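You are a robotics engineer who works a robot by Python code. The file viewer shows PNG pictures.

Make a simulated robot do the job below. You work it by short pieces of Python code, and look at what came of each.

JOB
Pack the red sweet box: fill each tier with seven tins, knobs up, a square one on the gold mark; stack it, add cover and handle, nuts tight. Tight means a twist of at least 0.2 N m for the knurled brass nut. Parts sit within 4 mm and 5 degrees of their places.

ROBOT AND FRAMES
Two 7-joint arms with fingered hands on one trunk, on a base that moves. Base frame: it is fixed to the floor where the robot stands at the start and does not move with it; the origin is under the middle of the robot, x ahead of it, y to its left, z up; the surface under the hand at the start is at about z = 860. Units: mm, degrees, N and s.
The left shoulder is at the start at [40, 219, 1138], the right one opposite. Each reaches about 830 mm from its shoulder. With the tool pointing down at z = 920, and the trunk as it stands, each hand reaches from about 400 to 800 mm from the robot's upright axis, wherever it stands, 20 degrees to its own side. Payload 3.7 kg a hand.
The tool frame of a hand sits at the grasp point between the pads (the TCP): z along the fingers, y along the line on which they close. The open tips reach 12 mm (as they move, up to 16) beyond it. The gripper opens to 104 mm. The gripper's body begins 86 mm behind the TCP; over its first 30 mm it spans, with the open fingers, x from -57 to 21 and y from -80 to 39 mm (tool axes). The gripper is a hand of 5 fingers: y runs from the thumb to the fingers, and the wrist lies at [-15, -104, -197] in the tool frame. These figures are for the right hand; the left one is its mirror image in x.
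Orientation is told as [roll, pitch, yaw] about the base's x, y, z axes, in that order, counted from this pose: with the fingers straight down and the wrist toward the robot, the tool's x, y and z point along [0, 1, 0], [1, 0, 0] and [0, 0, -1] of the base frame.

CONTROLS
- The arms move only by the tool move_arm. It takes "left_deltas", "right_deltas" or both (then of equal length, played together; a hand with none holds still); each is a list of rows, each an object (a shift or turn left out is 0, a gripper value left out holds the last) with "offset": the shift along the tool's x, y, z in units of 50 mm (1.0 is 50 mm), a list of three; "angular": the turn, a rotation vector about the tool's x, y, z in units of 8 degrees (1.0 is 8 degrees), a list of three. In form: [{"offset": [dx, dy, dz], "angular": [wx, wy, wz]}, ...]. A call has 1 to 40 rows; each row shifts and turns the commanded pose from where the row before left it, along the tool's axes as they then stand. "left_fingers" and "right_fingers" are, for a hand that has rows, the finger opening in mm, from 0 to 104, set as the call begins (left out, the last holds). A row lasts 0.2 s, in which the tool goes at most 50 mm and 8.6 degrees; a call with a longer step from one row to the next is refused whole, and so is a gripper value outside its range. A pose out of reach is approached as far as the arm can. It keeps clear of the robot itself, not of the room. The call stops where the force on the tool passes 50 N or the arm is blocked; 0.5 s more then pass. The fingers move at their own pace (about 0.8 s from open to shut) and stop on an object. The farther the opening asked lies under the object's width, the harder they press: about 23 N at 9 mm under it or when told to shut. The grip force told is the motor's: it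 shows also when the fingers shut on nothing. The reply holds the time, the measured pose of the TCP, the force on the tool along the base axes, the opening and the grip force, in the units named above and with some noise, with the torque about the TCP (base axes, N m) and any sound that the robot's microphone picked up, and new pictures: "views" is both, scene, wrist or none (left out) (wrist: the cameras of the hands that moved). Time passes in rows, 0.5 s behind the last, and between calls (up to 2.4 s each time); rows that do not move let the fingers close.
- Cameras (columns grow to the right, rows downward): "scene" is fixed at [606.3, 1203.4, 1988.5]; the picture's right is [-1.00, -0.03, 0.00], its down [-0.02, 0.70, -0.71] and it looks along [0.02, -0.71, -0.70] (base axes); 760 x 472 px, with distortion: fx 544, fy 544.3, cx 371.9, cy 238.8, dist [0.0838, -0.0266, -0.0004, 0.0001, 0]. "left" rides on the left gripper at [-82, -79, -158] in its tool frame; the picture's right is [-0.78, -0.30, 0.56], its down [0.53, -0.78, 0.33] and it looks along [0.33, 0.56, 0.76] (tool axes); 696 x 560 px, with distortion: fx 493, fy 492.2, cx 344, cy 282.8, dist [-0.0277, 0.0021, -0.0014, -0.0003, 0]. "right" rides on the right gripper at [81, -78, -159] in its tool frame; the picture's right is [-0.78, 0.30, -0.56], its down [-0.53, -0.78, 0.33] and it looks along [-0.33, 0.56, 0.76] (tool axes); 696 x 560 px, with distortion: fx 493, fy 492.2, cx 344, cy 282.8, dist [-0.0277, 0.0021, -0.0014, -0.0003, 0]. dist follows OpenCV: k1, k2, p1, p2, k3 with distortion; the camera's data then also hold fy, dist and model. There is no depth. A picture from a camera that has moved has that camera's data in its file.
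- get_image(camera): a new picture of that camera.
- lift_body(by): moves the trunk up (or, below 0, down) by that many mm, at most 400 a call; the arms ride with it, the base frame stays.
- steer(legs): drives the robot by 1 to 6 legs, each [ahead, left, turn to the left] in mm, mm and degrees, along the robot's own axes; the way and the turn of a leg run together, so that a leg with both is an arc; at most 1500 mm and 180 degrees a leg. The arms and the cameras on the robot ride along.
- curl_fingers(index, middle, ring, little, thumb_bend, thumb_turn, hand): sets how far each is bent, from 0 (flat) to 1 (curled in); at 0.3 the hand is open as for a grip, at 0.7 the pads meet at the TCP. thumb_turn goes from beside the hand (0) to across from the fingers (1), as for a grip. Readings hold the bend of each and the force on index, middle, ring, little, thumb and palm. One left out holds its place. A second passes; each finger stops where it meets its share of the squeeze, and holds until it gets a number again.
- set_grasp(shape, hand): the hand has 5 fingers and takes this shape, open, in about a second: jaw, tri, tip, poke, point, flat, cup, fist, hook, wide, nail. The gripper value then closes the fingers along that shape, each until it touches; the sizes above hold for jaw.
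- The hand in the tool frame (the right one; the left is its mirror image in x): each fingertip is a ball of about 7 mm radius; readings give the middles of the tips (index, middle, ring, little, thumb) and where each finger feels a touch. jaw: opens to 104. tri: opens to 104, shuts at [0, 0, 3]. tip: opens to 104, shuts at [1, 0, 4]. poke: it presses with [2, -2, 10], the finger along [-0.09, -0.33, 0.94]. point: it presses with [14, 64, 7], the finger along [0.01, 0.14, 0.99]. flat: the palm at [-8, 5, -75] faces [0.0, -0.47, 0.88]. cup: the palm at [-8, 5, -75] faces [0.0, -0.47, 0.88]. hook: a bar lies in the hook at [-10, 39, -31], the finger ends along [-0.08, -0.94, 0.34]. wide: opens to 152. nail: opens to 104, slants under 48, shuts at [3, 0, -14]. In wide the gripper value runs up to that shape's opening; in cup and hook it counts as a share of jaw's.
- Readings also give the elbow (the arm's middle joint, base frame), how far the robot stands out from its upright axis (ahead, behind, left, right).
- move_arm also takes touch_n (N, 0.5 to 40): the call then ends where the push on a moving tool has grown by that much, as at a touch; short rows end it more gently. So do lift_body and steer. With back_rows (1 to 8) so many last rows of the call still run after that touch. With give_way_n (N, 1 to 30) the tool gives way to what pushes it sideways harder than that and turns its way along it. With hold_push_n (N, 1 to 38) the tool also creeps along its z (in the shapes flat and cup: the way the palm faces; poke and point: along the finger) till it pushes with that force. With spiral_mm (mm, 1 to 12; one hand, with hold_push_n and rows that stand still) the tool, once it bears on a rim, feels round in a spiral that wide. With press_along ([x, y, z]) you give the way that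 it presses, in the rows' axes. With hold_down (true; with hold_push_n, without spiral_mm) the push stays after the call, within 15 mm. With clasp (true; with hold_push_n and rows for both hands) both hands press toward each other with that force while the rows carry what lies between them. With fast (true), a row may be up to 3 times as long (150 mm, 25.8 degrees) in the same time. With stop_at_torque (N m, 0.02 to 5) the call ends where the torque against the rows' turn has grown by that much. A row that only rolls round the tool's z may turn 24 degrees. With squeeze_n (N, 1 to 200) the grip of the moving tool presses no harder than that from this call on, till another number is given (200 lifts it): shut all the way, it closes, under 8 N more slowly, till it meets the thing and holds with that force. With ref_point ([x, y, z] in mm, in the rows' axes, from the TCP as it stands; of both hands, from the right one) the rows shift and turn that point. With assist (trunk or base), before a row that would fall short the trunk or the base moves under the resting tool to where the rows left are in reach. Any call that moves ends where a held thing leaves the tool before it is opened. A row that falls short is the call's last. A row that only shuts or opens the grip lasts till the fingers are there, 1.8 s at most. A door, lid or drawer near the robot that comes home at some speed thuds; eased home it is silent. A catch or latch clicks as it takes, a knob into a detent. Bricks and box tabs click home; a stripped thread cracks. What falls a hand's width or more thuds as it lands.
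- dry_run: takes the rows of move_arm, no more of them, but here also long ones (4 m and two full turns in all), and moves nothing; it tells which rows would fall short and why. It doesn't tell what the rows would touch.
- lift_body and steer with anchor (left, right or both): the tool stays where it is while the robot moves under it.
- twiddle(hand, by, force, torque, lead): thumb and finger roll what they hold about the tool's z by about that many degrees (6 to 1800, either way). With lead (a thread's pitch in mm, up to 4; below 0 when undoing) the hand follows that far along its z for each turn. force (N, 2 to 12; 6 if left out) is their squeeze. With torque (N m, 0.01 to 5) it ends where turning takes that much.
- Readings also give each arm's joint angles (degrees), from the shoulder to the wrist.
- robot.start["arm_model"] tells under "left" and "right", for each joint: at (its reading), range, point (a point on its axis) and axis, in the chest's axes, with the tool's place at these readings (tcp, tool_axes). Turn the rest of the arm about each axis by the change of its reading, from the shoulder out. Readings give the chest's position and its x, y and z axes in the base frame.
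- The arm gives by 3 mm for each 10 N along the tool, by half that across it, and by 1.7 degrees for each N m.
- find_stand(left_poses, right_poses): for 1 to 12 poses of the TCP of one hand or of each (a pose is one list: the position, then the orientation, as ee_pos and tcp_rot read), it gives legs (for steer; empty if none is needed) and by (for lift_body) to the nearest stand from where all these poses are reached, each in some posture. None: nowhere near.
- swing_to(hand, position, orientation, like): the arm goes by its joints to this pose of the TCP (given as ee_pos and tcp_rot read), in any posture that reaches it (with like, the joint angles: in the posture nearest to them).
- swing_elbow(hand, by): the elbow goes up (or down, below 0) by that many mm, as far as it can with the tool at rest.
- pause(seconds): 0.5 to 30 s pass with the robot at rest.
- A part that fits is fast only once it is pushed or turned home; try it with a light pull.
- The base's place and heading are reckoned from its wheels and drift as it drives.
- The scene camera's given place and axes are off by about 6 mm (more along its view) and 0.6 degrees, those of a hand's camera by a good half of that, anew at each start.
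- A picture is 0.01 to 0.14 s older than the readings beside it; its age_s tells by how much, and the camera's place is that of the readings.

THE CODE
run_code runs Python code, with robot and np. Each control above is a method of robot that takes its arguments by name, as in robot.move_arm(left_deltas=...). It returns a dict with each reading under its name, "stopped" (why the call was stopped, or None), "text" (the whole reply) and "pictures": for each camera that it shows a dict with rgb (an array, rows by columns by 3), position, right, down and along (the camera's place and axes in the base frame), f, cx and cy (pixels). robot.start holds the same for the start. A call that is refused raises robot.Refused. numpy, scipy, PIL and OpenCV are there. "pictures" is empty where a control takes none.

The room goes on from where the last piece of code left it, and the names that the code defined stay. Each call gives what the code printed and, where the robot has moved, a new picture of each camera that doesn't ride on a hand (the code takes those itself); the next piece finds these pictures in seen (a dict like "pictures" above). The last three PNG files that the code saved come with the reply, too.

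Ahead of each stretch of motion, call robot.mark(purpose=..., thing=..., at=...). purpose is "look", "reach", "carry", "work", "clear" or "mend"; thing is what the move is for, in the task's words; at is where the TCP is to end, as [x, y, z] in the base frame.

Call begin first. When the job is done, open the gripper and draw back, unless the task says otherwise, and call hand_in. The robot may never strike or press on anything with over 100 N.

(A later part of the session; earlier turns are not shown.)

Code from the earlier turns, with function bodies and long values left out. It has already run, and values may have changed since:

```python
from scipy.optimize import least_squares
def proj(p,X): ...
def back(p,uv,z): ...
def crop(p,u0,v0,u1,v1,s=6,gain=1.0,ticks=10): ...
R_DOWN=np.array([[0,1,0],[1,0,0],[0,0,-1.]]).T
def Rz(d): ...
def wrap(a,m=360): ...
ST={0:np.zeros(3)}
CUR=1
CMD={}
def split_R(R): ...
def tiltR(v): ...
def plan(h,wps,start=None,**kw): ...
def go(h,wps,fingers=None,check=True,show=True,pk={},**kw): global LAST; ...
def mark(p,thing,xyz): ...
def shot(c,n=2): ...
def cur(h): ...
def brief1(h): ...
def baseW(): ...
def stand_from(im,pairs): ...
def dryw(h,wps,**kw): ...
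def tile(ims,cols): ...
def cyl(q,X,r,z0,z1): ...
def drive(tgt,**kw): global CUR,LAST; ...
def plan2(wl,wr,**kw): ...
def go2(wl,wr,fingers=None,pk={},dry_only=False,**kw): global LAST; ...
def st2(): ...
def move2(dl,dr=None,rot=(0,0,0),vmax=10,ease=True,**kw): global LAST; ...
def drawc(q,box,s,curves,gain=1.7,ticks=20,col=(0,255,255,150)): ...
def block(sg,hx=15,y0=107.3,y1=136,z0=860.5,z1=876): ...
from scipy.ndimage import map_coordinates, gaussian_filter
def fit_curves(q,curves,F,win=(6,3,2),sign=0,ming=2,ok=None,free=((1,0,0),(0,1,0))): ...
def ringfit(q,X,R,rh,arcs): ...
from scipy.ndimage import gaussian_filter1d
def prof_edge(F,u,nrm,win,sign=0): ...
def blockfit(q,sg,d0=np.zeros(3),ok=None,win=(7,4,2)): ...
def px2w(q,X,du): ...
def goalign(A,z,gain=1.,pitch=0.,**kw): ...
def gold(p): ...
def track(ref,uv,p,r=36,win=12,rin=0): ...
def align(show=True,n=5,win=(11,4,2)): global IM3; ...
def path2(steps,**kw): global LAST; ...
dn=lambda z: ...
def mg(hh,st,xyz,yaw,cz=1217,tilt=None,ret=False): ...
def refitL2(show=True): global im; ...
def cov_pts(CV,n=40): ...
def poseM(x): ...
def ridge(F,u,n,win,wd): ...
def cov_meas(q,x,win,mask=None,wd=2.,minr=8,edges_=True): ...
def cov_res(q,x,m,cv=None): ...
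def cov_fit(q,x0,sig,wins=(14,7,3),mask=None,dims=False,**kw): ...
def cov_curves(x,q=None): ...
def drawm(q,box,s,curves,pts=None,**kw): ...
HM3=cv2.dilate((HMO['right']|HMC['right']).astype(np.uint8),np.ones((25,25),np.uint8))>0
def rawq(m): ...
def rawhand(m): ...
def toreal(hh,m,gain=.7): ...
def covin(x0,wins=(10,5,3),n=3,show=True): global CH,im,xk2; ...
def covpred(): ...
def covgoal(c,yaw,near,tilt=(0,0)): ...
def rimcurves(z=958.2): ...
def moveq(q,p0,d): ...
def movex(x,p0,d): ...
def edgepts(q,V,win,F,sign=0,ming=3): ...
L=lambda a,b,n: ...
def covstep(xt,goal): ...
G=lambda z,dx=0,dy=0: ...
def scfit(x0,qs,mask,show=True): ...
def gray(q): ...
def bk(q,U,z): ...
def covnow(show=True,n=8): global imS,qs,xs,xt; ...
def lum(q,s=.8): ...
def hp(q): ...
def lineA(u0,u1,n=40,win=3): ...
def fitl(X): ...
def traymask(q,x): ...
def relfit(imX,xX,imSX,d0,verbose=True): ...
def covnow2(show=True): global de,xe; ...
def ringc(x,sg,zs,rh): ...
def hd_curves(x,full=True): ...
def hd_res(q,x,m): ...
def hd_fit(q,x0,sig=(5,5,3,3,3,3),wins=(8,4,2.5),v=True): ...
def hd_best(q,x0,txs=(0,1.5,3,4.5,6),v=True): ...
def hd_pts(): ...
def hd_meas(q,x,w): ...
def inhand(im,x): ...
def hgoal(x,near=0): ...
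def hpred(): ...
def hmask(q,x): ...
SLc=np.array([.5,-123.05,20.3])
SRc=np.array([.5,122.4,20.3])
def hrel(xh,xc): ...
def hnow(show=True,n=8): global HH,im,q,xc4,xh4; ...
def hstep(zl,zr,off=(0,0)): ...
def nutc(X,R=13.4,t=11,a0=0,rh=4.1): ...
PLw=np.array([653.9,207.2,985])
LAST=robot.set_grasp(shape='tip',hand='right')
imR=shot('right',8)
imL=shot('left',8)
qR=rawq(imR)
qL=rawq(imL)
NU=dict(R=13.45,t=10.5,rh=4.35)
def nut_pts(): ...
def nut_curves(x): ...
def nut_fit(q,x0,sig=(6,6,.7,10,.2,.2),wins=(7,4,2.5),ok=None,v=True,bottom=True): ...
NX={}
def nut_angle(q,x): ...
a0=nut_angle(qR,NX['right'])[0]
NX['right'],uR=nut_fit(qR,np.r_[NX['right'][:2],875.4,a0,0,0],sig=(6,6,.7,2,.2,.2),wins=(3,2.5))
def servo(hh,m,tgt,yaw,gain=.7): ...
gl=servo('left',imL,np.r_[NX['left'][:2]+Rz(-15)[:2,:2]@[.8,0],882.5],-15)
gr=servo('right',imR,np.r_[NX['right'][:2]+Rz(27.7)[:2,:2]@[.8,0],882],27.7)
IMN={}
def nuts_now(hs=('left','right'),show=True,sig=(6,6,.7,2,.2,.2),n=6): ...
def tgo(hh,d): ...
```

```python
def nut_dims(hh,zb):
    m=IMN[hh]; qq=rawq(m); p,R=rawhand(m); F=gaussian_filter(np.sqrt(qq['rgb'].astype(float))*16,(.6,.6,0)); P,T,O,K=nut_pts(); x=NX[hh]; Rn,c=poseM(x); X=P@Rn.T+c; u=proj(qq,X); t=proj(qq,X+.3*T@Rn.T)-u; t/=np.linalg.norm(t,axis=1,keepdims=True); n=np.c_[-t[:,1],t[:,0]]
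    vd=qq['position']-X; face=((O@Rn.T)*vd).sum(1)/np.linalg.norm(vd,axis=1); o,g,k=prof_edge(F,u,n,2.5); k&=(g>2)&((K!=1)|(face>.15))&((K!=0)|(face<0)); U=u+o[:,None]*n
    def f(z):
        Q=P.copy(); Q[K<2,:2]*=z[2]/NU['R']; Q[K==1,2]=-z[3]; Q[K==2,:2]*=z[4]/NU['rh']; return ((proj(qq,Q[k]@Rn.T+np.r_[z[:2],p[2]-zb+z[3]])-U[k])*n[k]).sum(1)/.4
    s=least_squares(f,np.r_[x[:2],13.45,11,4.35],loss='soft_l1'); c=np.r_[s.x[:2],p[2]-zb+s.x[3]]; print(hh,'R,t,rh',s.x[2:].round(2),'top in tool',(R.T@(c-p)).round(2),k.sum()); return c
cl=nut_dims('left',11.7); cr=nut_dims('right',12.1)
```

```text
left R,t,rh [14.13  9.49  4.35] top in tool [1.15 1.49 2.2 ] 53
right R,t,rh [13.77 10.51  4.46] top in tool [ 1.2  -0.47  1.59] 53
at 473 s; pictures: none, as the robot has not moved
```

```python
NU.update(R=13.7,t=10.3,rh=4.4)
a,P=plan2([tgo('left',[.5,.3,0])],[tgo('right',[1.2,0,0])],vmax=2,ease=False)
for k in a: a[k]=a[k]+[{}]*5
LAST=robot.move_arm(**a,left_fingers=12,right_fingers=12,squeeze_n=8)
for hh in P: CMD[hh]=P[hh][-1]
st2()
NX['left'][:3]=cl; NX['right'][:3]=cr
nuts_now(sig=(6,6,.7,4,2,2))
```

```text
t 475.1 stopped None []
  left F [-0.17, 0.09, -0.01] M [0.02, 0.01, -0.02] op 23.5 grip 7.9 ff [6.4, 0.1, 0.1, 0.0, 6.5, 0.0] tips [-0.3, 16.6, 3.8] [-0.6, -17.7, 2.9] touch [[-0.8, 11.9, 3.0], None, None, None, [0.0, -12.8, 3.1]]
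  right F [0.04, -0.13, 0.06] M [-0.03, 0.01, -0.02] op 22.9 grip 3.1 ff [5.0, 0.0, 0.0, 0.0, 4.8, 0.1] tips [0.2, 17.3, 4.3] [0.0, -18.4, 2.0] touch [[1.3, 13.3, 3.9], None, None, None, [2.2, -12.0, 2.9]]
  nut [449.04 619.58 874.58   0.55   2.37   1.6 ] pts [11  6 24] med 0.28
   left TCP [446.3 619.8 876.8] nut top in tool [0.5 2.7 2.3] tilt in tool [-2.2  2.3] flat angle 0.6
  nut [427.74 415.2  874.71  21.49   0.93   2.86] pts [ 4  1 15] med 0.49
   right TCP [427.4 414.7 876.6] nut top in tool [0.3 0.5 1.9] tilt in tool [-1.3  2.7] flat angle 8.5
at 475 s; pictures: scene, a.png
```

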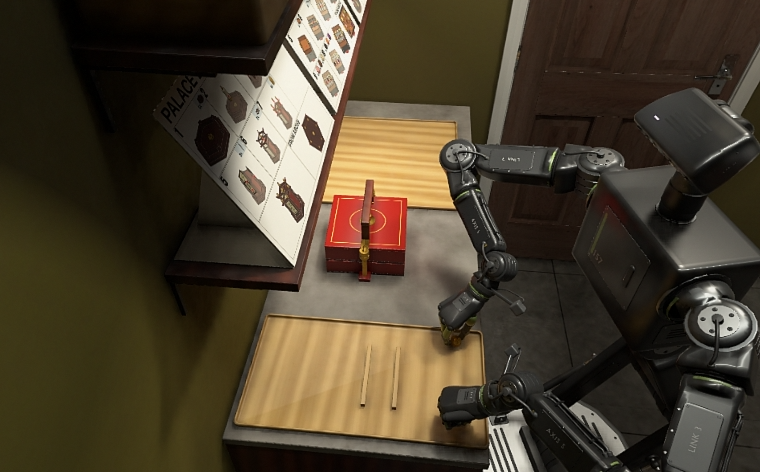

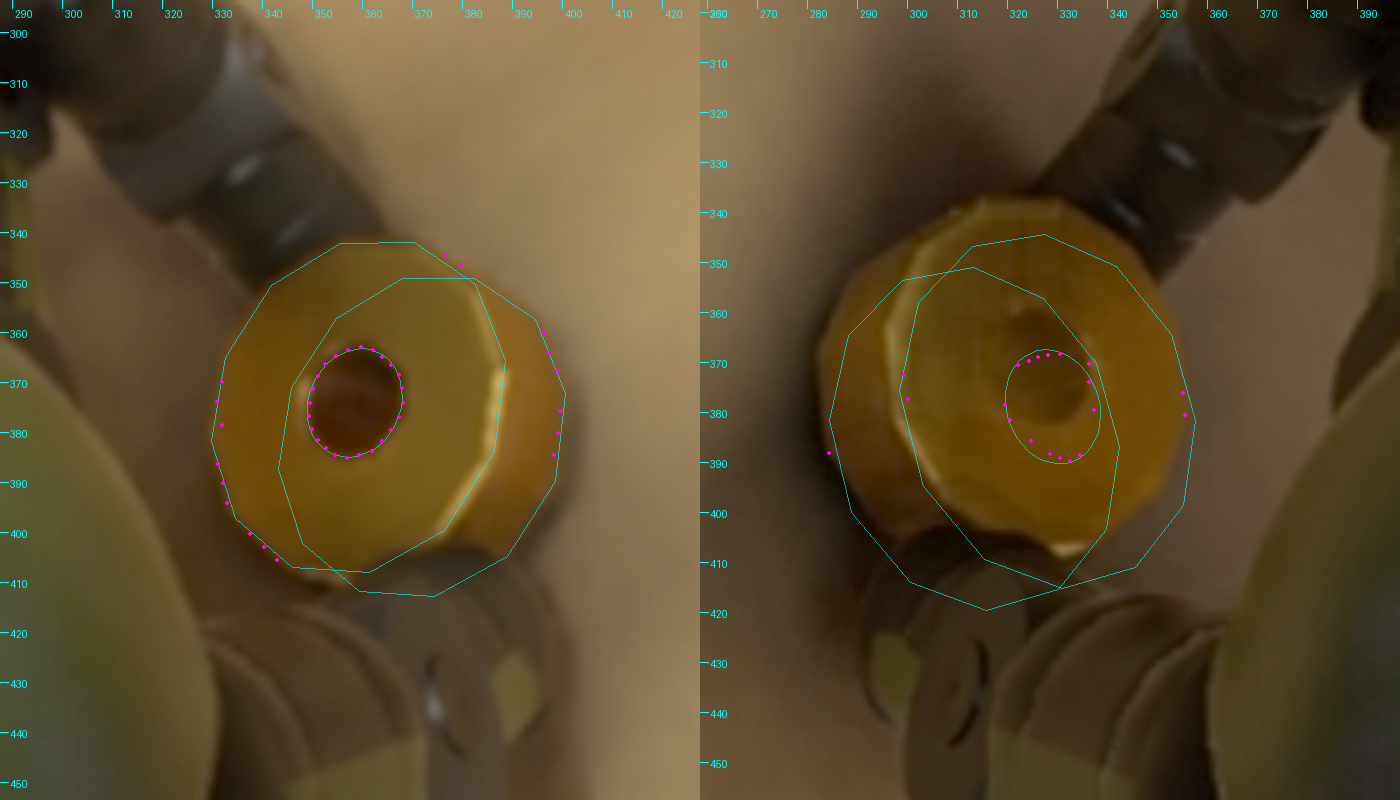

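```python
NU.update(R=13.45,t=10.8,rh=4.35)
mark('carry','knurled brass nuts',[643.7,-38.3,1000])
move2([0,0,30],vmax=9); st2()
def nut_intool(hh,x0t=(0.5,0.3,-.5),show=True,sig=(3,3,.8,4,3,3),n=8,wins=(8,4,2.5)):
    m=shot(hh,n); IMN[hh]=m; qq=rawq(m); p,R=rawhand(m); y,t=split_R(R); x0=np.r_[p+R@np.array(x0t,float),y-15,0,0]; Rt=Rz(y-15).T@R
    ok=lambda u,P,K:(K==2)|((P@Rt)[:,1]>-7.5)&((K==0)|(abs((P@Rt)[:,1])<11))
    x,u=nut_fit(qq,x0,sig=sig,ok=ok,wins=wins,v=False); x0[:2]=x[:2]; x,u=nut_fit(qq,x0,sig=sig,ok=ok,wins=(3,2.5)); Rn,c=poseM(x); NX[hh]=x; NH[hh]=(R.T@(c-p),R.T@Rn)
    print('  ',hh,'TCP',p.round(1),'nut top in tool',NH[hh][0].round(1),'tilt in tool',np.degrees(NH[hh][1][:2,2]).round(1),'flat angle',round(wrap((x[3]+15-y)*12)/12,1))
    u0=proj(qq,c[None])[0].astype(int); return drawm(qq,(u0[0]-70,u0[1]-70,u0[0]+70,u0[1]+70),5,nut_curves(x),u,ticks=10,gain=1.5)
NH={}
tile([nut_intool('left',(-1,1,-1.5)),nut_intool('right',(2,1.5,-.3))],2).save('/tmp/a.png')
```

```text
t 476.6 stopped None []
  left F [0.2, -0.4, -0.5] M [0.0, 0.0, -0.03] op 23.5 grip 7.8 ff [6.4, 0.0, 0.1, 0.1, 6.4, 0.0] tips [-0.4, 17.3, 2.7] [-0.6, -17.7, 2.9] touch [[-0.8, 11.6, 2.2], None, None, None, [0.6, -12.5, 3.6]]
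  right F [0.1, 0.1, 0.8] M [-0.02, 0.02, -0.02] op 23.5 grip 3.7 ff [2.9, 0.0, 0.0, 0.0, 2.8, 0.1] tips [0.2, 17.3, 4.3] [0.3, -18.6, 2.4] touch [[1.7, 12.9, 3.9], None, None, None, [2.2, -12.5, 2.3]]
  nut [445.23 617.22 907.76 -30.63   3.65   1.53] pts [25  5 24] med 0.5
   left TCP [445.  619.  906.4] nut top in tool [-1.6  0.7 -1.4] tilt in tool [-4.2  0.7] flat angle -0.6
  nut [427.8  417.3  907.2   10.9   -1.73   0.68] pts [25  4 20] med 0.25
   right TCP [428.3 413.4 906.7] nut top in tool [ 3.7  1.4 -0.5] tilt in tool [1.4 1.1] flat angle -2.0
at 477 s; pictures: scene, a.png
```

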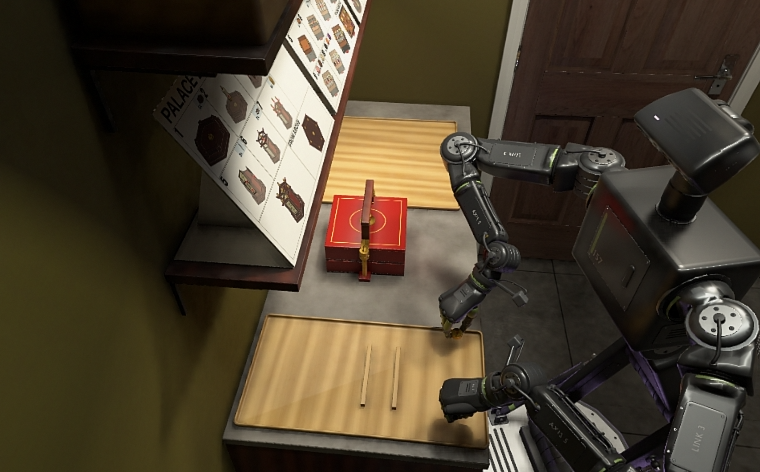

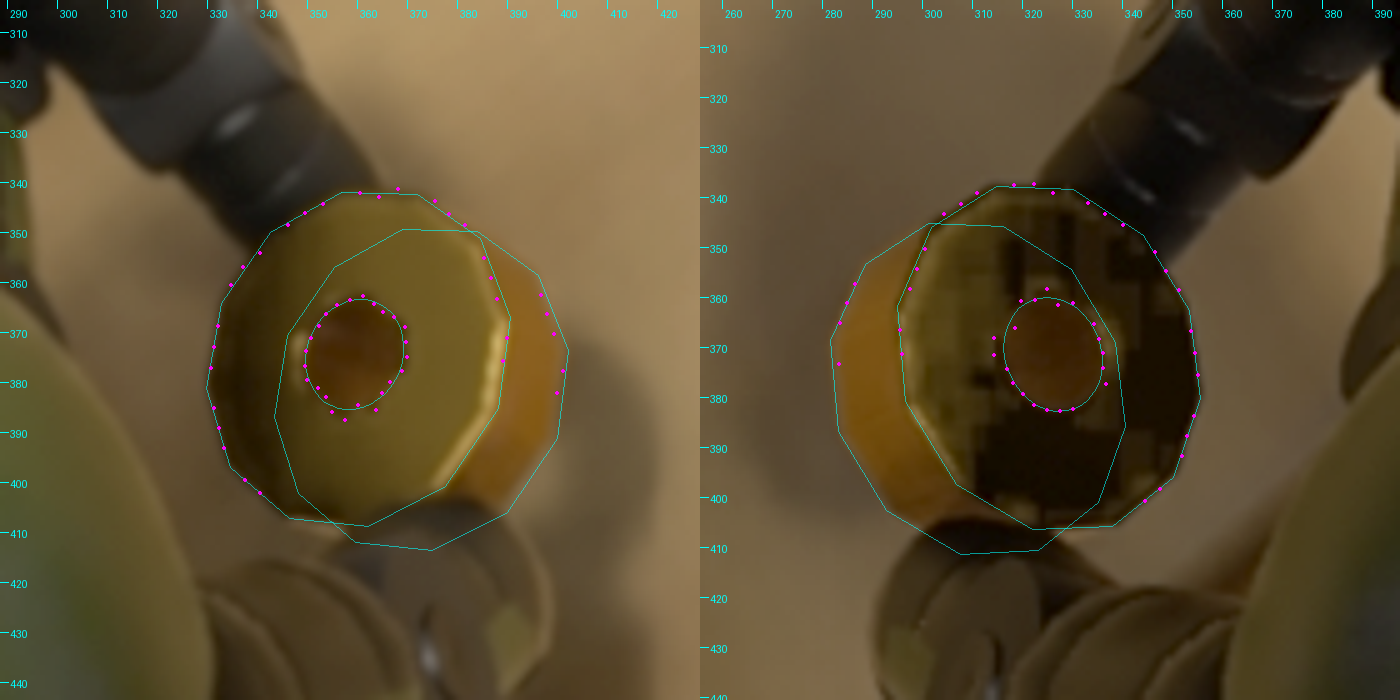

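```python
mark('mend','knurled brass nut',[428,416,877])
h='right'; p,y,t=cur(h)
rows1,poses1=plan(h,[(p+[0,0,-25],y,t)],vmax=10); rows2,poses2=plan(h,[(p+[0,0,-29.6],y,t)],start=poses1[-1],vmax=1.6,ease=False)
LAST=robot.move_arm(right_deltas=rows1+rows2); CMD[h]=poses2[-1]; brief1(h)
LAST=robot.move_arm(right_deltas=[{}],right_fingers=35); brief1(h); print(LAST['right_fingertips'],LAST.get('right_touch'))
nut_intool('right',(3.7,1.4,-.5),sig=(3,3,.8,4,.3,.3)).save('/tmp/a.png')
```

```text
t 478.4  F [-0.1, -0.5, 1.8] op 23.5 ff [5.1, 0.1, 0.1, 0.0, 3.4, 0.0] q [79, 37, -115, 129, 23, -71, 94] el [413, 88, 1173] []
 t 479.7  F [-0.2, -0.7, 2.9] op 36.5 ff [1.3, 0.0, 0.0, 0.0, 0.5, 0.0] q [79, 37, -115, 129, 23, -71, 94] el [413, 88, 1173] []
[[-0.3, 23.7, 3.2], [-7.8, -4.4, -56.1], [-24.9, -5.7, -61.7], [-36.8, -5.7, -68.1], [0.7, -23.7, 2.7]] [[2.2, 26.7, 12.6], None, None, None, [2.9, -27.1, 11.7]]
  nut [427.19 418.35 877.75  11.87   0.2    0.02] pts [25  5 21] med 0.27
   right TCP [427.9 414.4 876.8] nut top in tool [ 3.8  1.3 -0.9] tilt in tool [-0.2 -0.2] flat angle -1.0
at 480 s; pictures: scene, a.png
```

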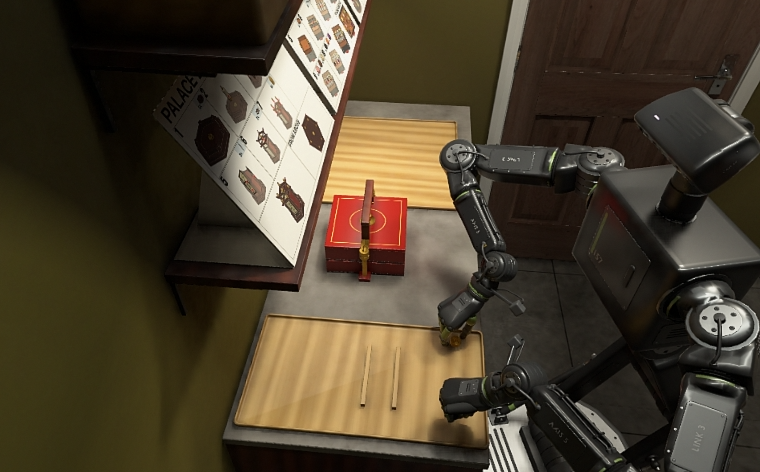

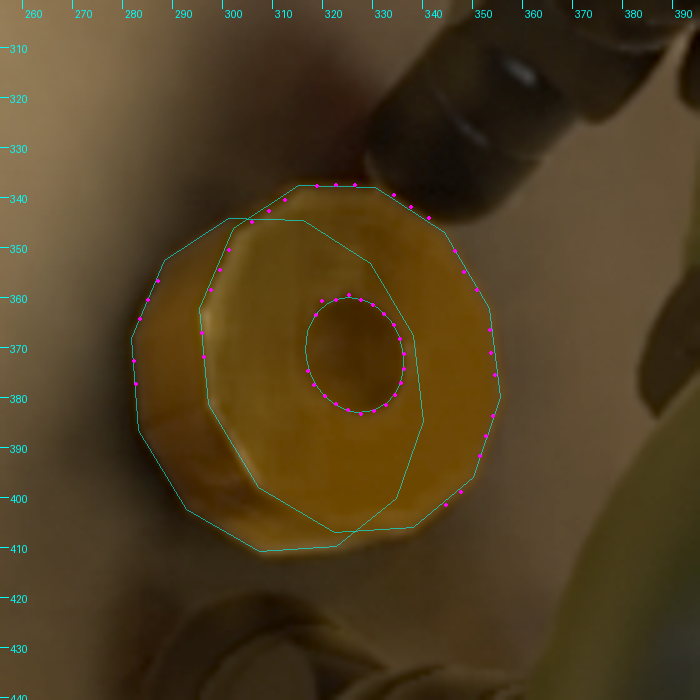

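```python
r=go(h,[tgo(h,[1.2,0,-.9]),tgo(h,[3.6,.3,-.7])],pk=dict(vmax=1.5,rad=.3,ease=False),show=False); brief1(h); print(LAST['right_fingertips'],LAST.get('right_touch'))
nut_intool('right',(.5,1.,-.3),sig=(3,3,.8,4,.3,.3)).save('/tmp/a.png')
```

```text
t 480.8  F [0.1, -0.6, -0.1] op 35.9 ff [0.0, 0.0, 0.0, 0.1, 0.1, 0.0] q [79, 37, -114, 129, 23, -72, 94] el [418, 87, 1170] []
[[0.2, 24.8, 4.1], [-7.8, -4.4, -56.1], [-24.9, -5.7, -61.7], [-36.8, -5.7, -68.1], [0.2, -23.9, 2.7]] None
  nut [426.15 417.74 878.07  11.28   0.18   0.06] pts [25  5 24] med 0.24
   right TCP [425.3 415.7 877.5] nut top in tool [ 1.4  1.7 -0.6] tilt in tool [-0.2 -0.1] flat angle -1.6
at 481 s; pictures: scene, a.png
```

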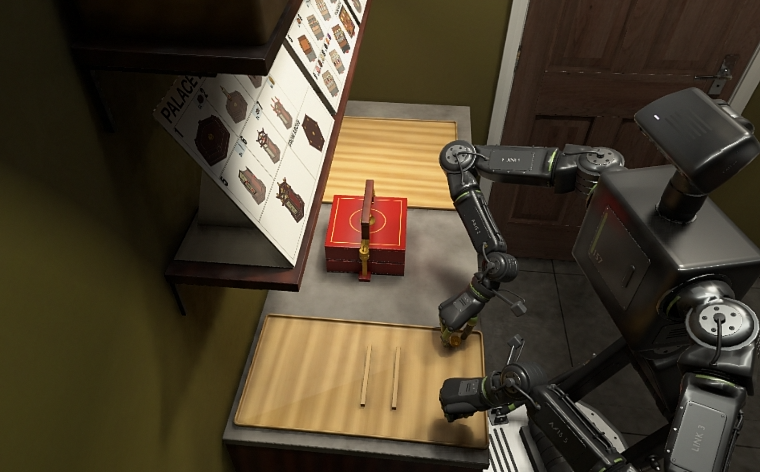

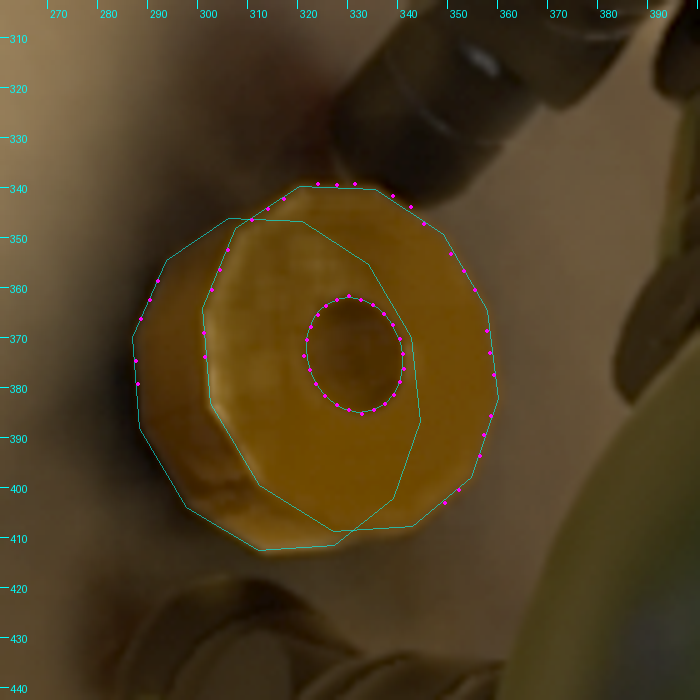

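```python
rows,poses=plan(h,[tgo(h,[1.3,.3,0])],vmax=2,ease=False)
LAST=robot.move_arm(right_deltas=rows+[{}]*5,right_fingers=12,squeeze_n=8); CMD[h]=poses[-1]; st2()
nut_intool('right',(.3,1.3,-.5),sig=(3,3,.8,4,2,2)).save('/tmp/a.png')
```

```text
t 482.5 stopped None []
  left F [-0.15, -0.17, -0.17] M [0.01, 0.0, 0.0] op 22.6 grip 8.3 ff [6.3, 0.0, 0.0, 0.0, 6.1, 0.1] tips [0.0, 18.8, 3.3] [0.1, -18.3, 2.2] touch [[-0.9, 13.1, 4.2], None, None, None, [0.3, -12.1, 3.1]]
  right F [0.24, -0.43, 2.27] M [0.03, 0.02, 0.03] op 22.4 grip 4.9 ff [4.7, 0.1, 0.0, 0.1, 4.9, 0.0] tips [-0.3, 19.2, 3.8] [-0.6, -17.6, 3.4] touch [[3.2, 15.8, 6.3], None, None, None, [2.8, -14.5, 6.1]]
  nut [425.29 420.32 879.04  12.53   2.43  -0.07] pts [25  5 23] med 0.23
   right TCP [425.4 417.6 877.7] nut top in tool [ 2.5  1.1 -1.3] tilt in tool [-2.3 -0.8] flat angle -0.3
at 482 s; pictures: scene, a.png
```

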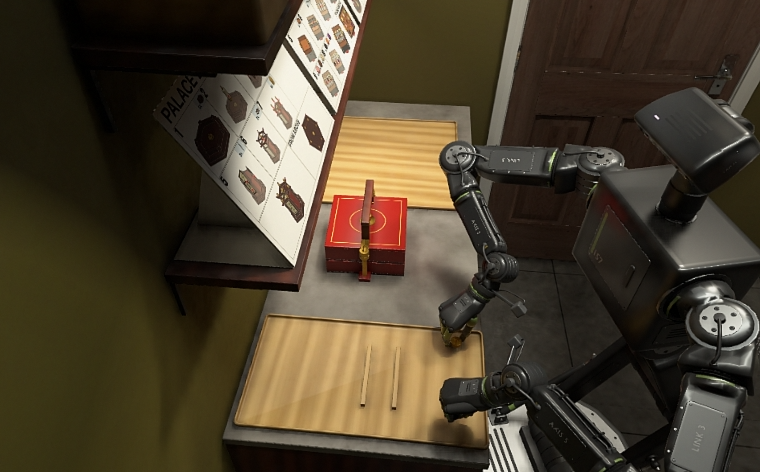

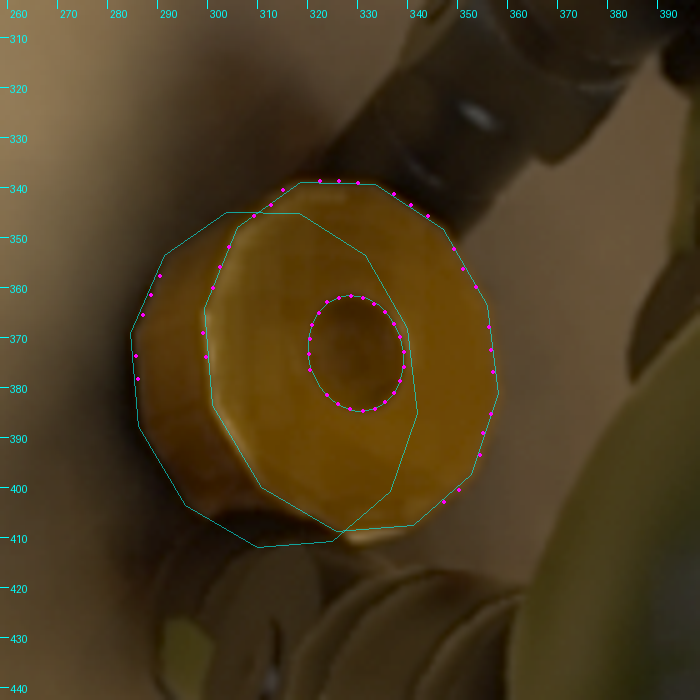

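```python
mark('carry','knurled brass nuts',[643.7,-38.3,1000])
p,y,t=cur(h); r=go(h,[(p+[0,0,30],y,t)],pk=dict(vmax=9),show=False); st2()
nut_intool('right',(2.5,1.3,-.5),sig=(3,3,.8,4,3,3)).save('/tmp/a.png')
```

```text
t 484.1 stopped None []
  left F [-0.5, 0.2, 0.1] M [0.0, -0.02, 0.0] op 23.7 grip 8.1 ff [6.0, 0.0, 0.0, 0.0, 5.9, 0.0] tips [0.0, 18.8, 3.3] [1.2, -17.9, 2.0] touch [[-0.3, 12.9, 4.4], None, None, None, [0.3, -11.5, 1.8]]
  right F [-0.5, -0.5, -1.1] M [0.03, -0.01, 0.03] op 23.4 grip 3.4 ff [2.5, 0.0, 0.0, 0.1, 2.5, 0.1] tips [-0.3, 19.2, 3.8] [-0.6, -17.6, 3.4] touch [[1.7, 13.5, 3.9], None, None, None, [1.4, -13.2, 2.7]]
  nut [427.24 421.06 907.58  10.12  -1.27  -0.16] pts [25  4 16] med 0.49
   right TCP [426.6 418.7 907.3] nut top in tool [ 1.8  1.6 -0.3] tilt in tool [1.2 0.1] flat angle -2.8
at 484 s; pictures: scene, a.png
```

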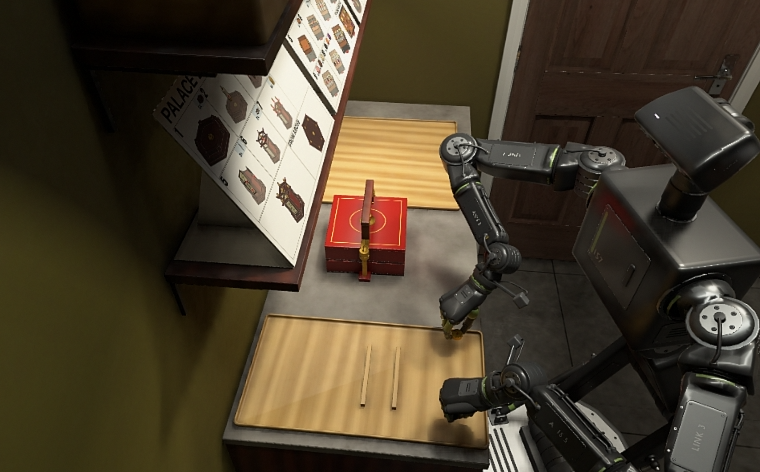

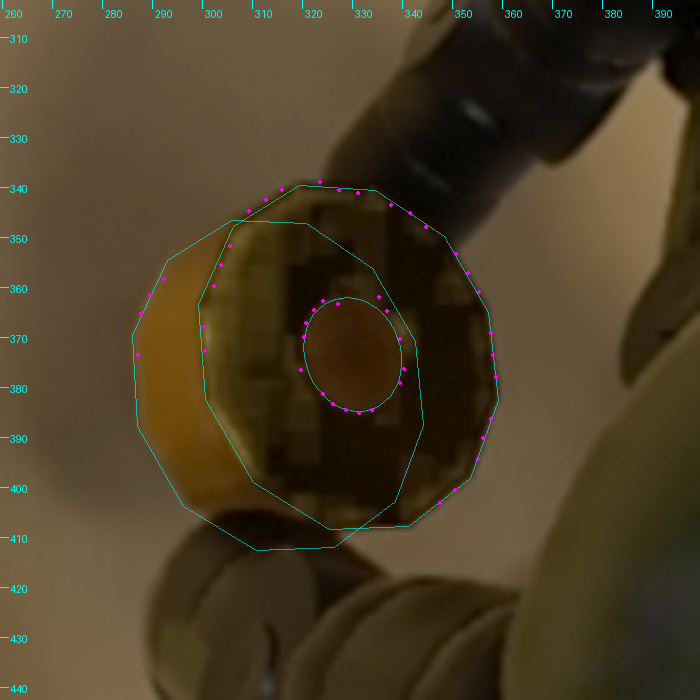

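```python
LAST=robot.move_arm(right_deltas=[{}]*3,right_fingers=4,squeeze_n=9); st2(); print(LAST['text'][:300])
nut_intool('right',(2.,1.3,-.5),sig=(3,3,.8,4,3,3)).save('/tmp/a.png')
```

```text
t 484.9 stopped None []
  left F [-0.11, -0.16, -0.45] M [0.0, 0.03, 0.0] op 23.7 grip 7.9 ff [6.0, 0.0, 0.0, 0.0, 6.0, 0.0] tips [0.0, 18.8, 3.3] [1.2, -17.9, 2.0] touch [[0.3, 12.8, 4.3], None, None, None, [1.3, -11.4, 2.2]]
  right F [-0.04, -0.18, -0.61] M [-0.04, 0.01, 0.04] op 22.2 grip 4.1 ff [3.2, 0.0, 0.0, 0.0, 3.3, 0.0] tips [-0.3, 19.2, 3.8] [-0.6, -17.6, 3.4] touch [[1.7, 13.8, 4.8], None, None, None, [2.2, -11.6, 2.9]]
clock: 484.9
left_ee_pos: [467.3, 605.3, 907.7]
left_tcp_rot: [-0.5, -0.2, -15.7]
left_force: [-0.5, 0.2, -0.5]
left_mean force: [-0.11, -0.16, -0.45]
left_moment: [0.0, 0.03, 0.0]
left_opening: 23.7
left_grasp_force: 7.9
left_shape: tip
left_bend: [0.61, 1.0, 1.0, 1.0, 0.6, 1.0]
left_finger forces:
  nut [427.11 421.59 907.83  10.34  -1.07   0.38] pts [25  4 19] med 0.43
   right TCP [426.5 418.9 907.4] nut top in tool [ 2.1  1.8 -0.4] tilt in tool [0.8 0.6] flat angle -2.6
at 485 s; pictures: scene, a.png
```

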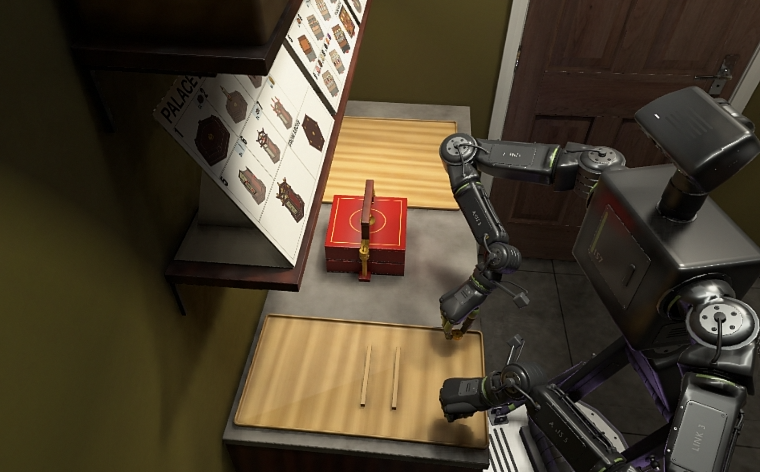

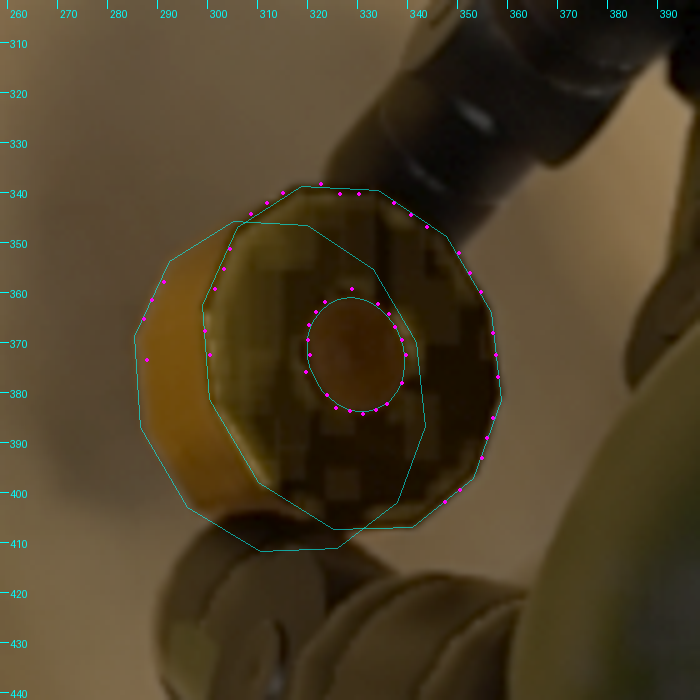

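```python
def tipcurves(m,tips,touch=None,r=7):
    p,R=rawhand(m); qq=rawq(m); out=[]
    for t in tips:
        X=p+R@np.array(t,float); d=X-qq['position']; d/=np.linalg.norm(d); a=np.cross(d,[0,0,1.]); a/=np.linalg.norm(a); b=np.cross(d,a); th=np.linspace(0,2*np.pi,30); out.append(X+r*(np.outer(np.cos(th),a)+np.outer(np.sin(th),b)))
    return out
T=[]
for hh in('left','right'):
    m=shot(hh,12); qq=rawq(m); p,R=rawhand(m); tp=LAST[hh+'_fingertips']; tc=LAST[hh+'_touch']; U=proj(qq,np.array([p+R@np.array(tc[i],float) for i in(0,4)]))
    u0=360 if hh=='left' else 328
    T.append(drawm(qq,(u0-65,305,u0+65,455),6,tipcurves(m,[tp[0],tp[4]]),U,ticks=10,gain=2.3))
tile(T,2).save('/tmp/a.png')
```

```text
at 485 s; pictures: a.png
```

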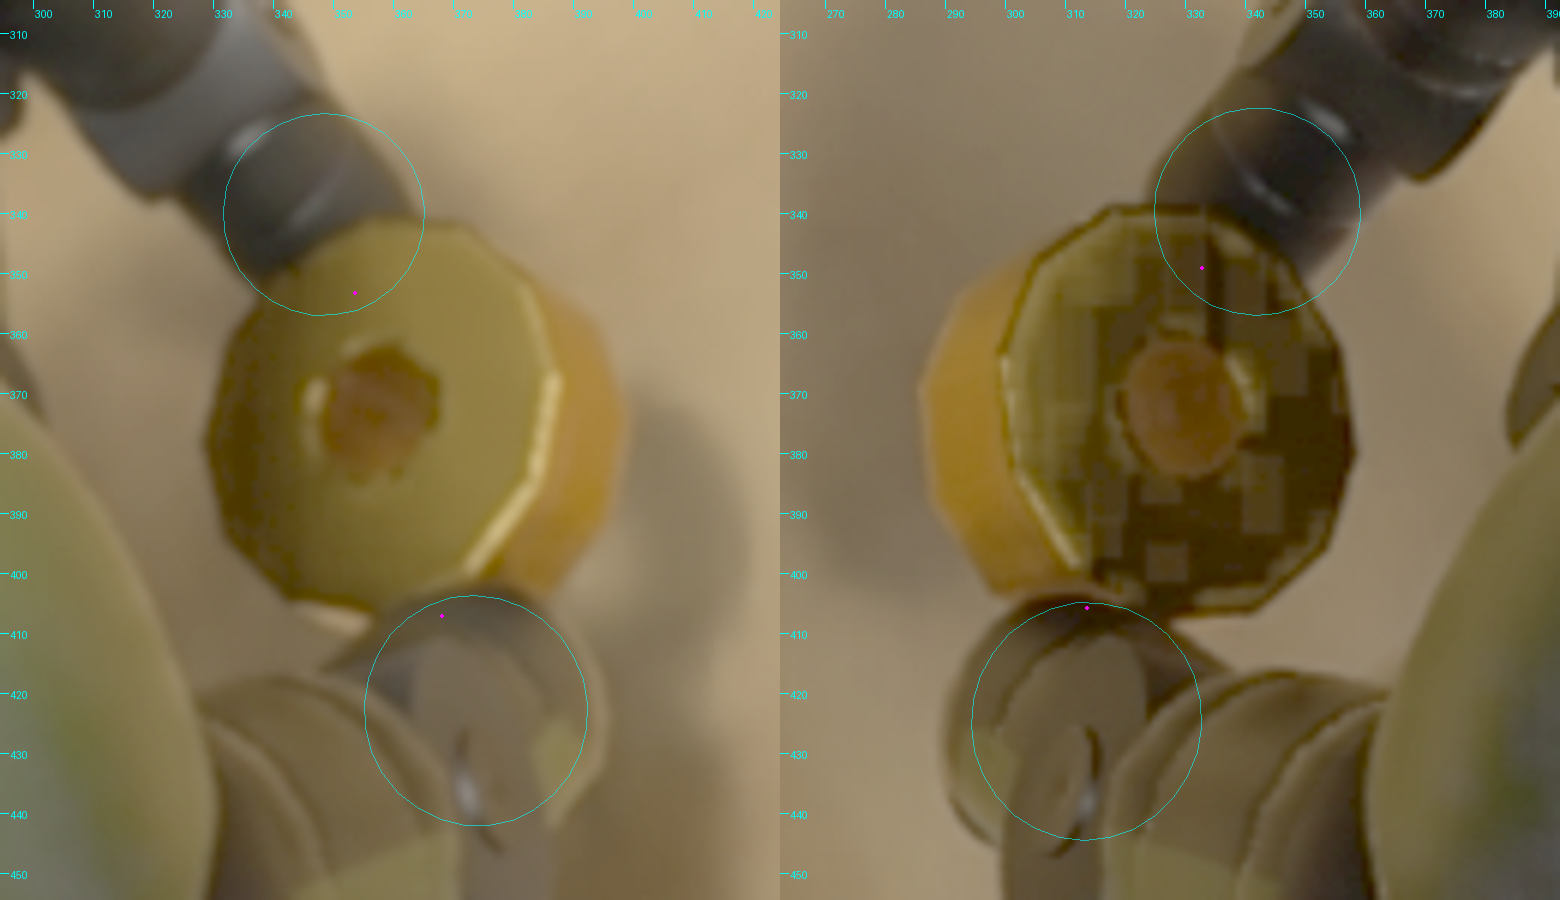

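```python
drive((40,170,-2)); st2()
print(cur('left'),cur('right'))
tile([nut_intool('left',(-.5,1,-1.4)),nut_intool('right',(2,1.6,-.4))],2).save('/tmp/a.png')
tile([drawc(rawq(IMN[hh]),(0,0,696,560),1,cov_curves(np.r_[649.3,84.2,965.2,177.58,0,0])+rimcurves(909.5)+rimcurves(861),ticks=50,gain=1.3) for hh in('left','right')],2).save('/tmp/b.png')
```

```text
leg [ -27. -250.  -13.] stopped None base [ 39.1 173.4  -1.5] chest z 1232.5
t 487.3 stopped None []
  left F [0.4, -1.3, 0.2] M [0.04, 0.03, 0.01] op 24.3 grip 8.5 ff [6.3, 0.0, 0.0, 0.0, 6.2, 0.0] tips [0.0, 16.8, 3.7] [0.3, -18.6, 1.8] touch [[-0.8, 11.8, 2.3], None, None, None, [0.9, -13.1, 2.0]]
  right F [0.1, -0.2, 0.4] M [0.0, 0.01, -0.01] op 22.1 grip 3.9 ff [3.1, 0.0, 0.0, 0.1, 3.2, 0.0] tips [-0.3, 19.2, 3.8] [-0.6, -17.6, 3.4] touch [[2.5, 13.4, 4.1], None, None, None, [2.0, -12.6, 3.0]]
(array([473.71416979, 280.2256816 , 906.8       ]), np.float64(-28.095866088945645), array([-0.1, -0. ,  0. ])) (array([409.01680132,  87.19868734, 907.2       ]), np.float64(14.904221177561237), array([-0.0999999 ,  0.10000005,  0.        ]))
  nut [472.91 279.08 908.11 -44.02   3.04   1.53] pts [24  4 21] med 0.61
   left TCP [473.2 280.9 906.5] nut top in tool [-1.7  0.6 -1.6] tilt in tool [-3.5  0.6] flat angle -0.9
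  nut [410.36  91.43 907.64   0.2   -0.66  -2.49] pts [25  4 21] med 0.28
   right TCP [409.6  88.9 907.5] nut top in tool [ 2.2  1.4 -0.2] tilt in tool [ 1.2 -2.3] flat angle 0.2
at 487 s; pictures: scene, a.png, b.png
```

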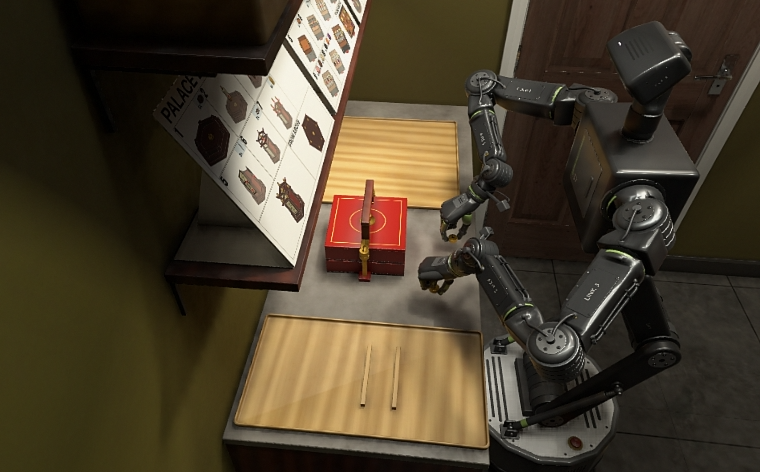

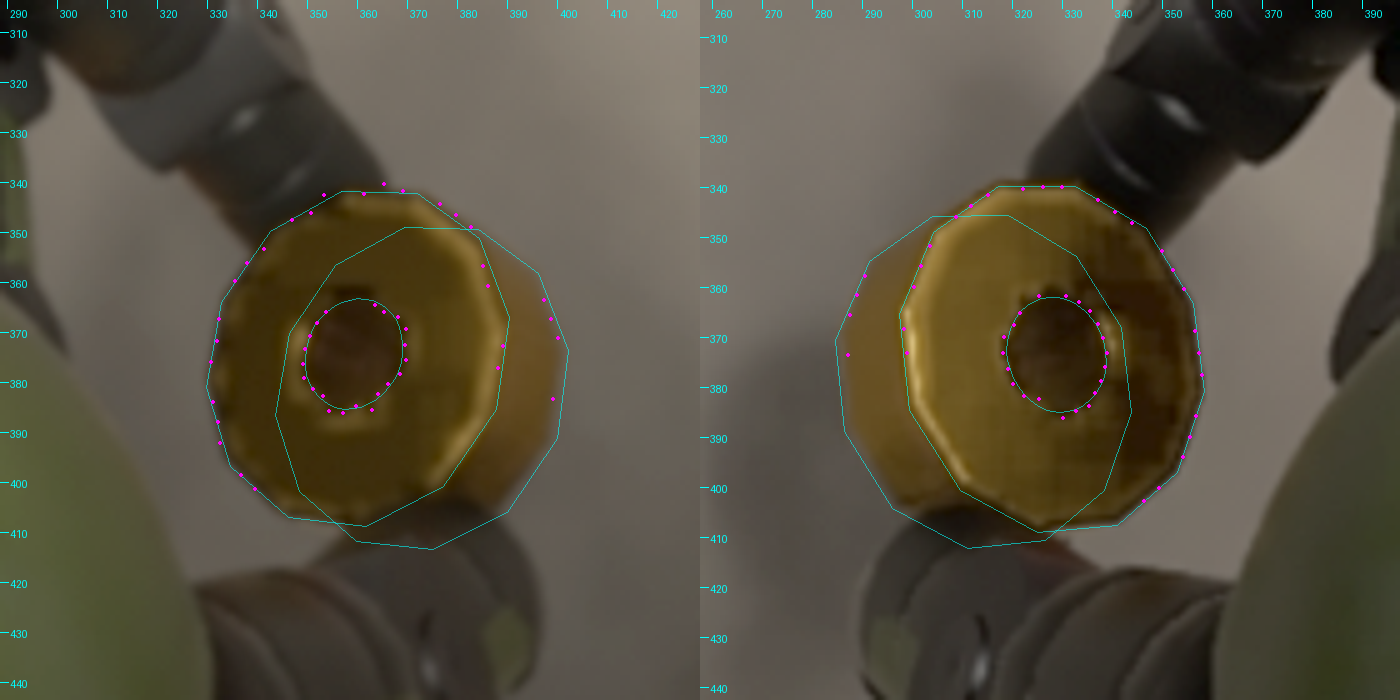

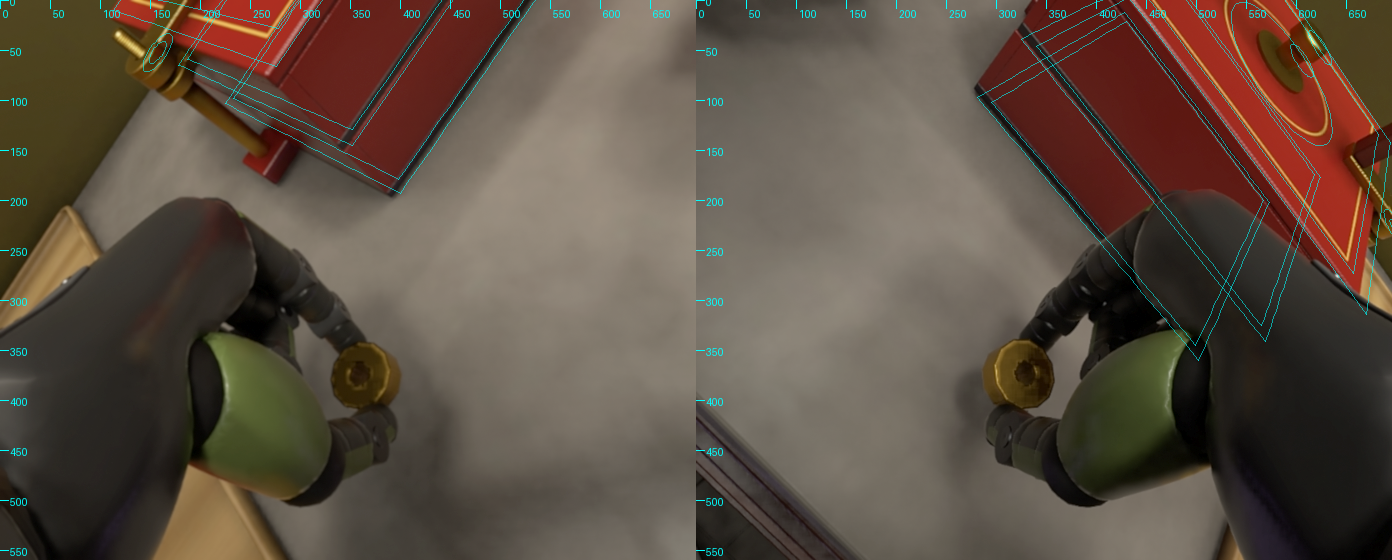

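```python
XC=np.r_[649.3,84.2,965.2,177.58,0,0]
qq=rawq(IMN['right']); xr_,mr_=cov_fit(qq,XC+[-5,4,0,0,0,0],np.array([15,15,1.,2,.2,.2]),wins=(14,7,3,2.5),mask=HM3)
Rr,cr_=poseM(xr_); Rt,ct=poseM(XC); P_=np.array([[sx*92,sy*92,0] for sx in(-1,1) for sy in(-1,1)]); U_=proj(qq,P_@Rr.T+cr_)
ST0=ST[CUR].copy(); mR=dict(IMN['right'],n=np.zeros(6)); stand_from(mR,list(zip(P_@Rt.T+ct,U_))); print(ST0,ST[CUR],baseW().round(1))
tile([drawc(rawq(IMN['left']),(80,0,560,220),2,cov_curves(XC)+rimcurves(861)[:4]+cyl(rawq(IMN['left']),PLw,3.9,970,985.5),ticks=50,gain=1.3),drawc(rawq(IMN['right']),(216,0,696,320),2,cov_curves(XC)+rimcurves(861)[:4],ticks=50,gain=1.3)],1).save('/tmp/b.png')
```

```text
cover [654.84  90.25 964.36 177.66   0.09  -0.07] pts [80 60 42] med 0.09 out 13
stand [-19.43   2.64   0.64] 1.4
[-15.52962409   7.1152306    0.80413391] [-19.43248849   2.64119009   0.64472759] [ 35.2 168.9  -1.7]
at 487 s; pictures: b.png
```

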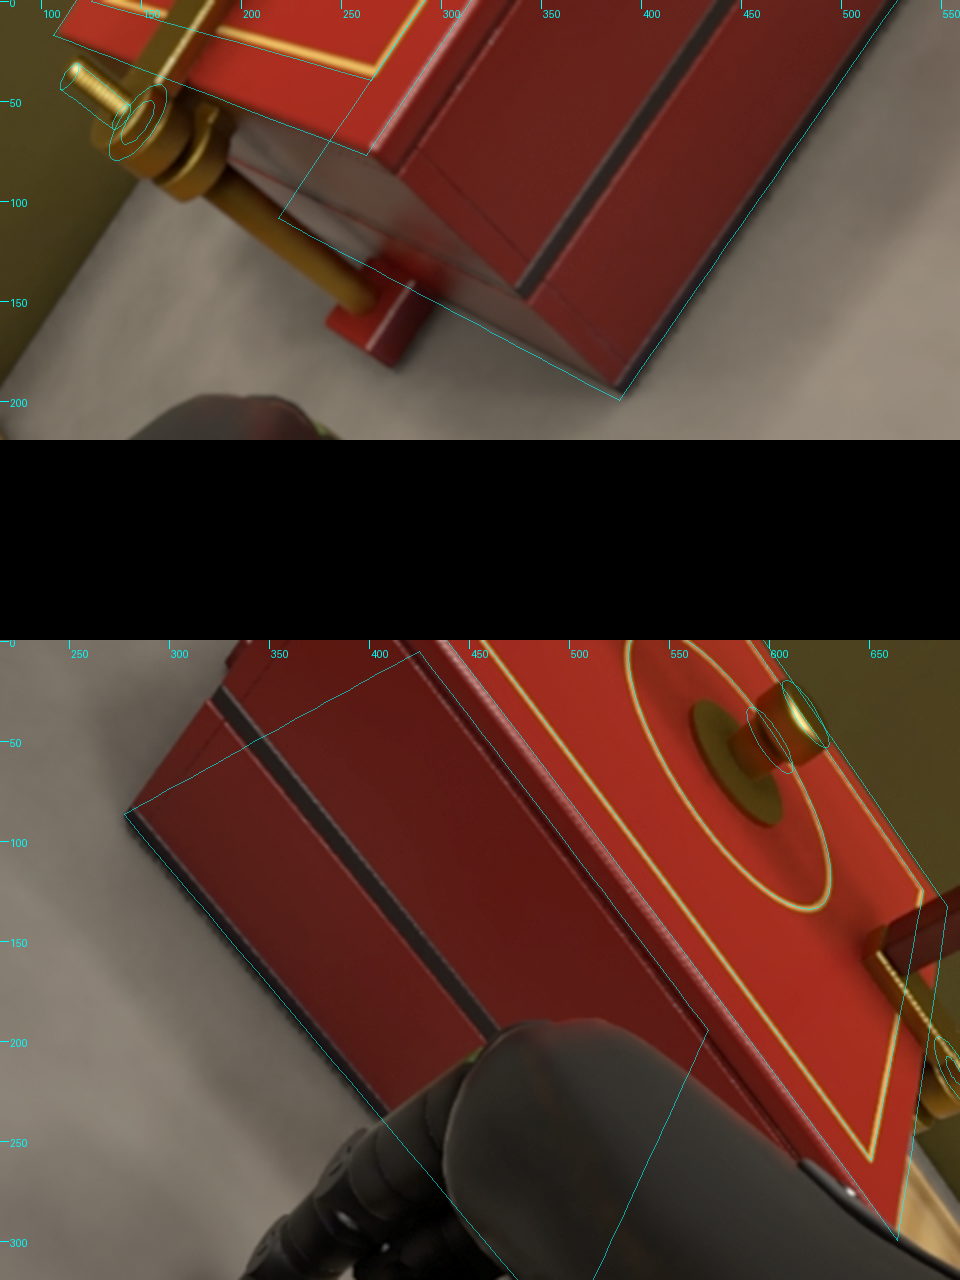

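```python
crop(rawq(IMN['left']),95,15,165,85,12,1.1,ticks=10).save('/tmp/b.png')
h='right'; Rt,ct=poseM(XC); SRw=ct+Rt@SRc; SLw=ct+Rt@SLc; print(SRw,SLw)
YR=20.; Rr=Rz(YR)@R_DOWN; gR=np.r_[SRw[:2]-(Rr@[2.1,1.5,0])[:2],1022.5]
mark('carry','knurled brass nut',gR-[0,0,25])
p,y,t=cur(h); W=[(p+[25,-35,80],y+2),([560,-42,1025],YR),(gR,YR)]
dryw(h,W+[(gR-[0,0,42],YR),(gR-[0,0,42],-30)],vmax=30)
r=go(h,W,pk=dict(vmax=28,rad=40),show=False); st2(); brief1(h)
a=nut_intool('right',(2,1.6,-.4)); q=rawq(IMN[h])
drawc(q,(0,0,696,560),2,cov_curves(XC)+cyl(q,SRw,3.9,970,985.5),ticks=50,gain=1.3).save('/tmp/a.png')
```

```text
[643.63217804 -38.06972558 985.5       ] [653.99615968 207.16137029 985.5       ]
19 every row is in reach | right fingertips at the last pose, as now bent (base frame): [[676.0, -57.0, 977.0], [653.0, -53.0, 1036.0], [642.0, -66.0, 1043.0], [636.0, -77.0, 1049.0], [644.0, -39.0, 978.0]]
t 490.4 stopped None []
  left F [0.4, 0.2, -0.2] M [0.03, 0.02, -0.02] op 23.0 grip 8.3 ff [6.4, 0.0, 0.0, 0.0, 6.3, 0.0] tips [0.0, 16.8, 3.7] [-0.9, -17.9, 2.6] touch [[-0.8, 11.4, 4.0], None, None, None, [0.1, -13.6, 2.9]]
  right F [-0.9, -0.4, -1.0] M [-0.01, 0.01, 0.02] op 23.4 grip 3.9 ff [3.1, 0.0, 0.0, 0.1, 3.1, 0.0] tips [-0.3, 19.2, 3.8] [-0.6, -17.6, 3.4] touch [[1.8, 14.0, 3.8], None, None, None, [3.2, -13.2, 3.0]]
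 t 490.4  F [-0.9, -0.4, -1.0] op 23.4 ff [3.1, 0.0, 0.0, 0.1, 3.1, 0.0] q [100, 42, -105, 85, 82, -47, 27] el [308, -256, 1258] []
  nut [ 642.55  -33.62 1022.85    2.31   -3.31    0.03] pts [25  5 23] med 0.39
   right TCP [ 642.   -37.3 1022.2] nut top in tool [ 3.3  1.7 -0.6] tilt in tool [3.2 1.2] flat angle -2.7
at 490 s; pictures: scene, b.png, a.png
```

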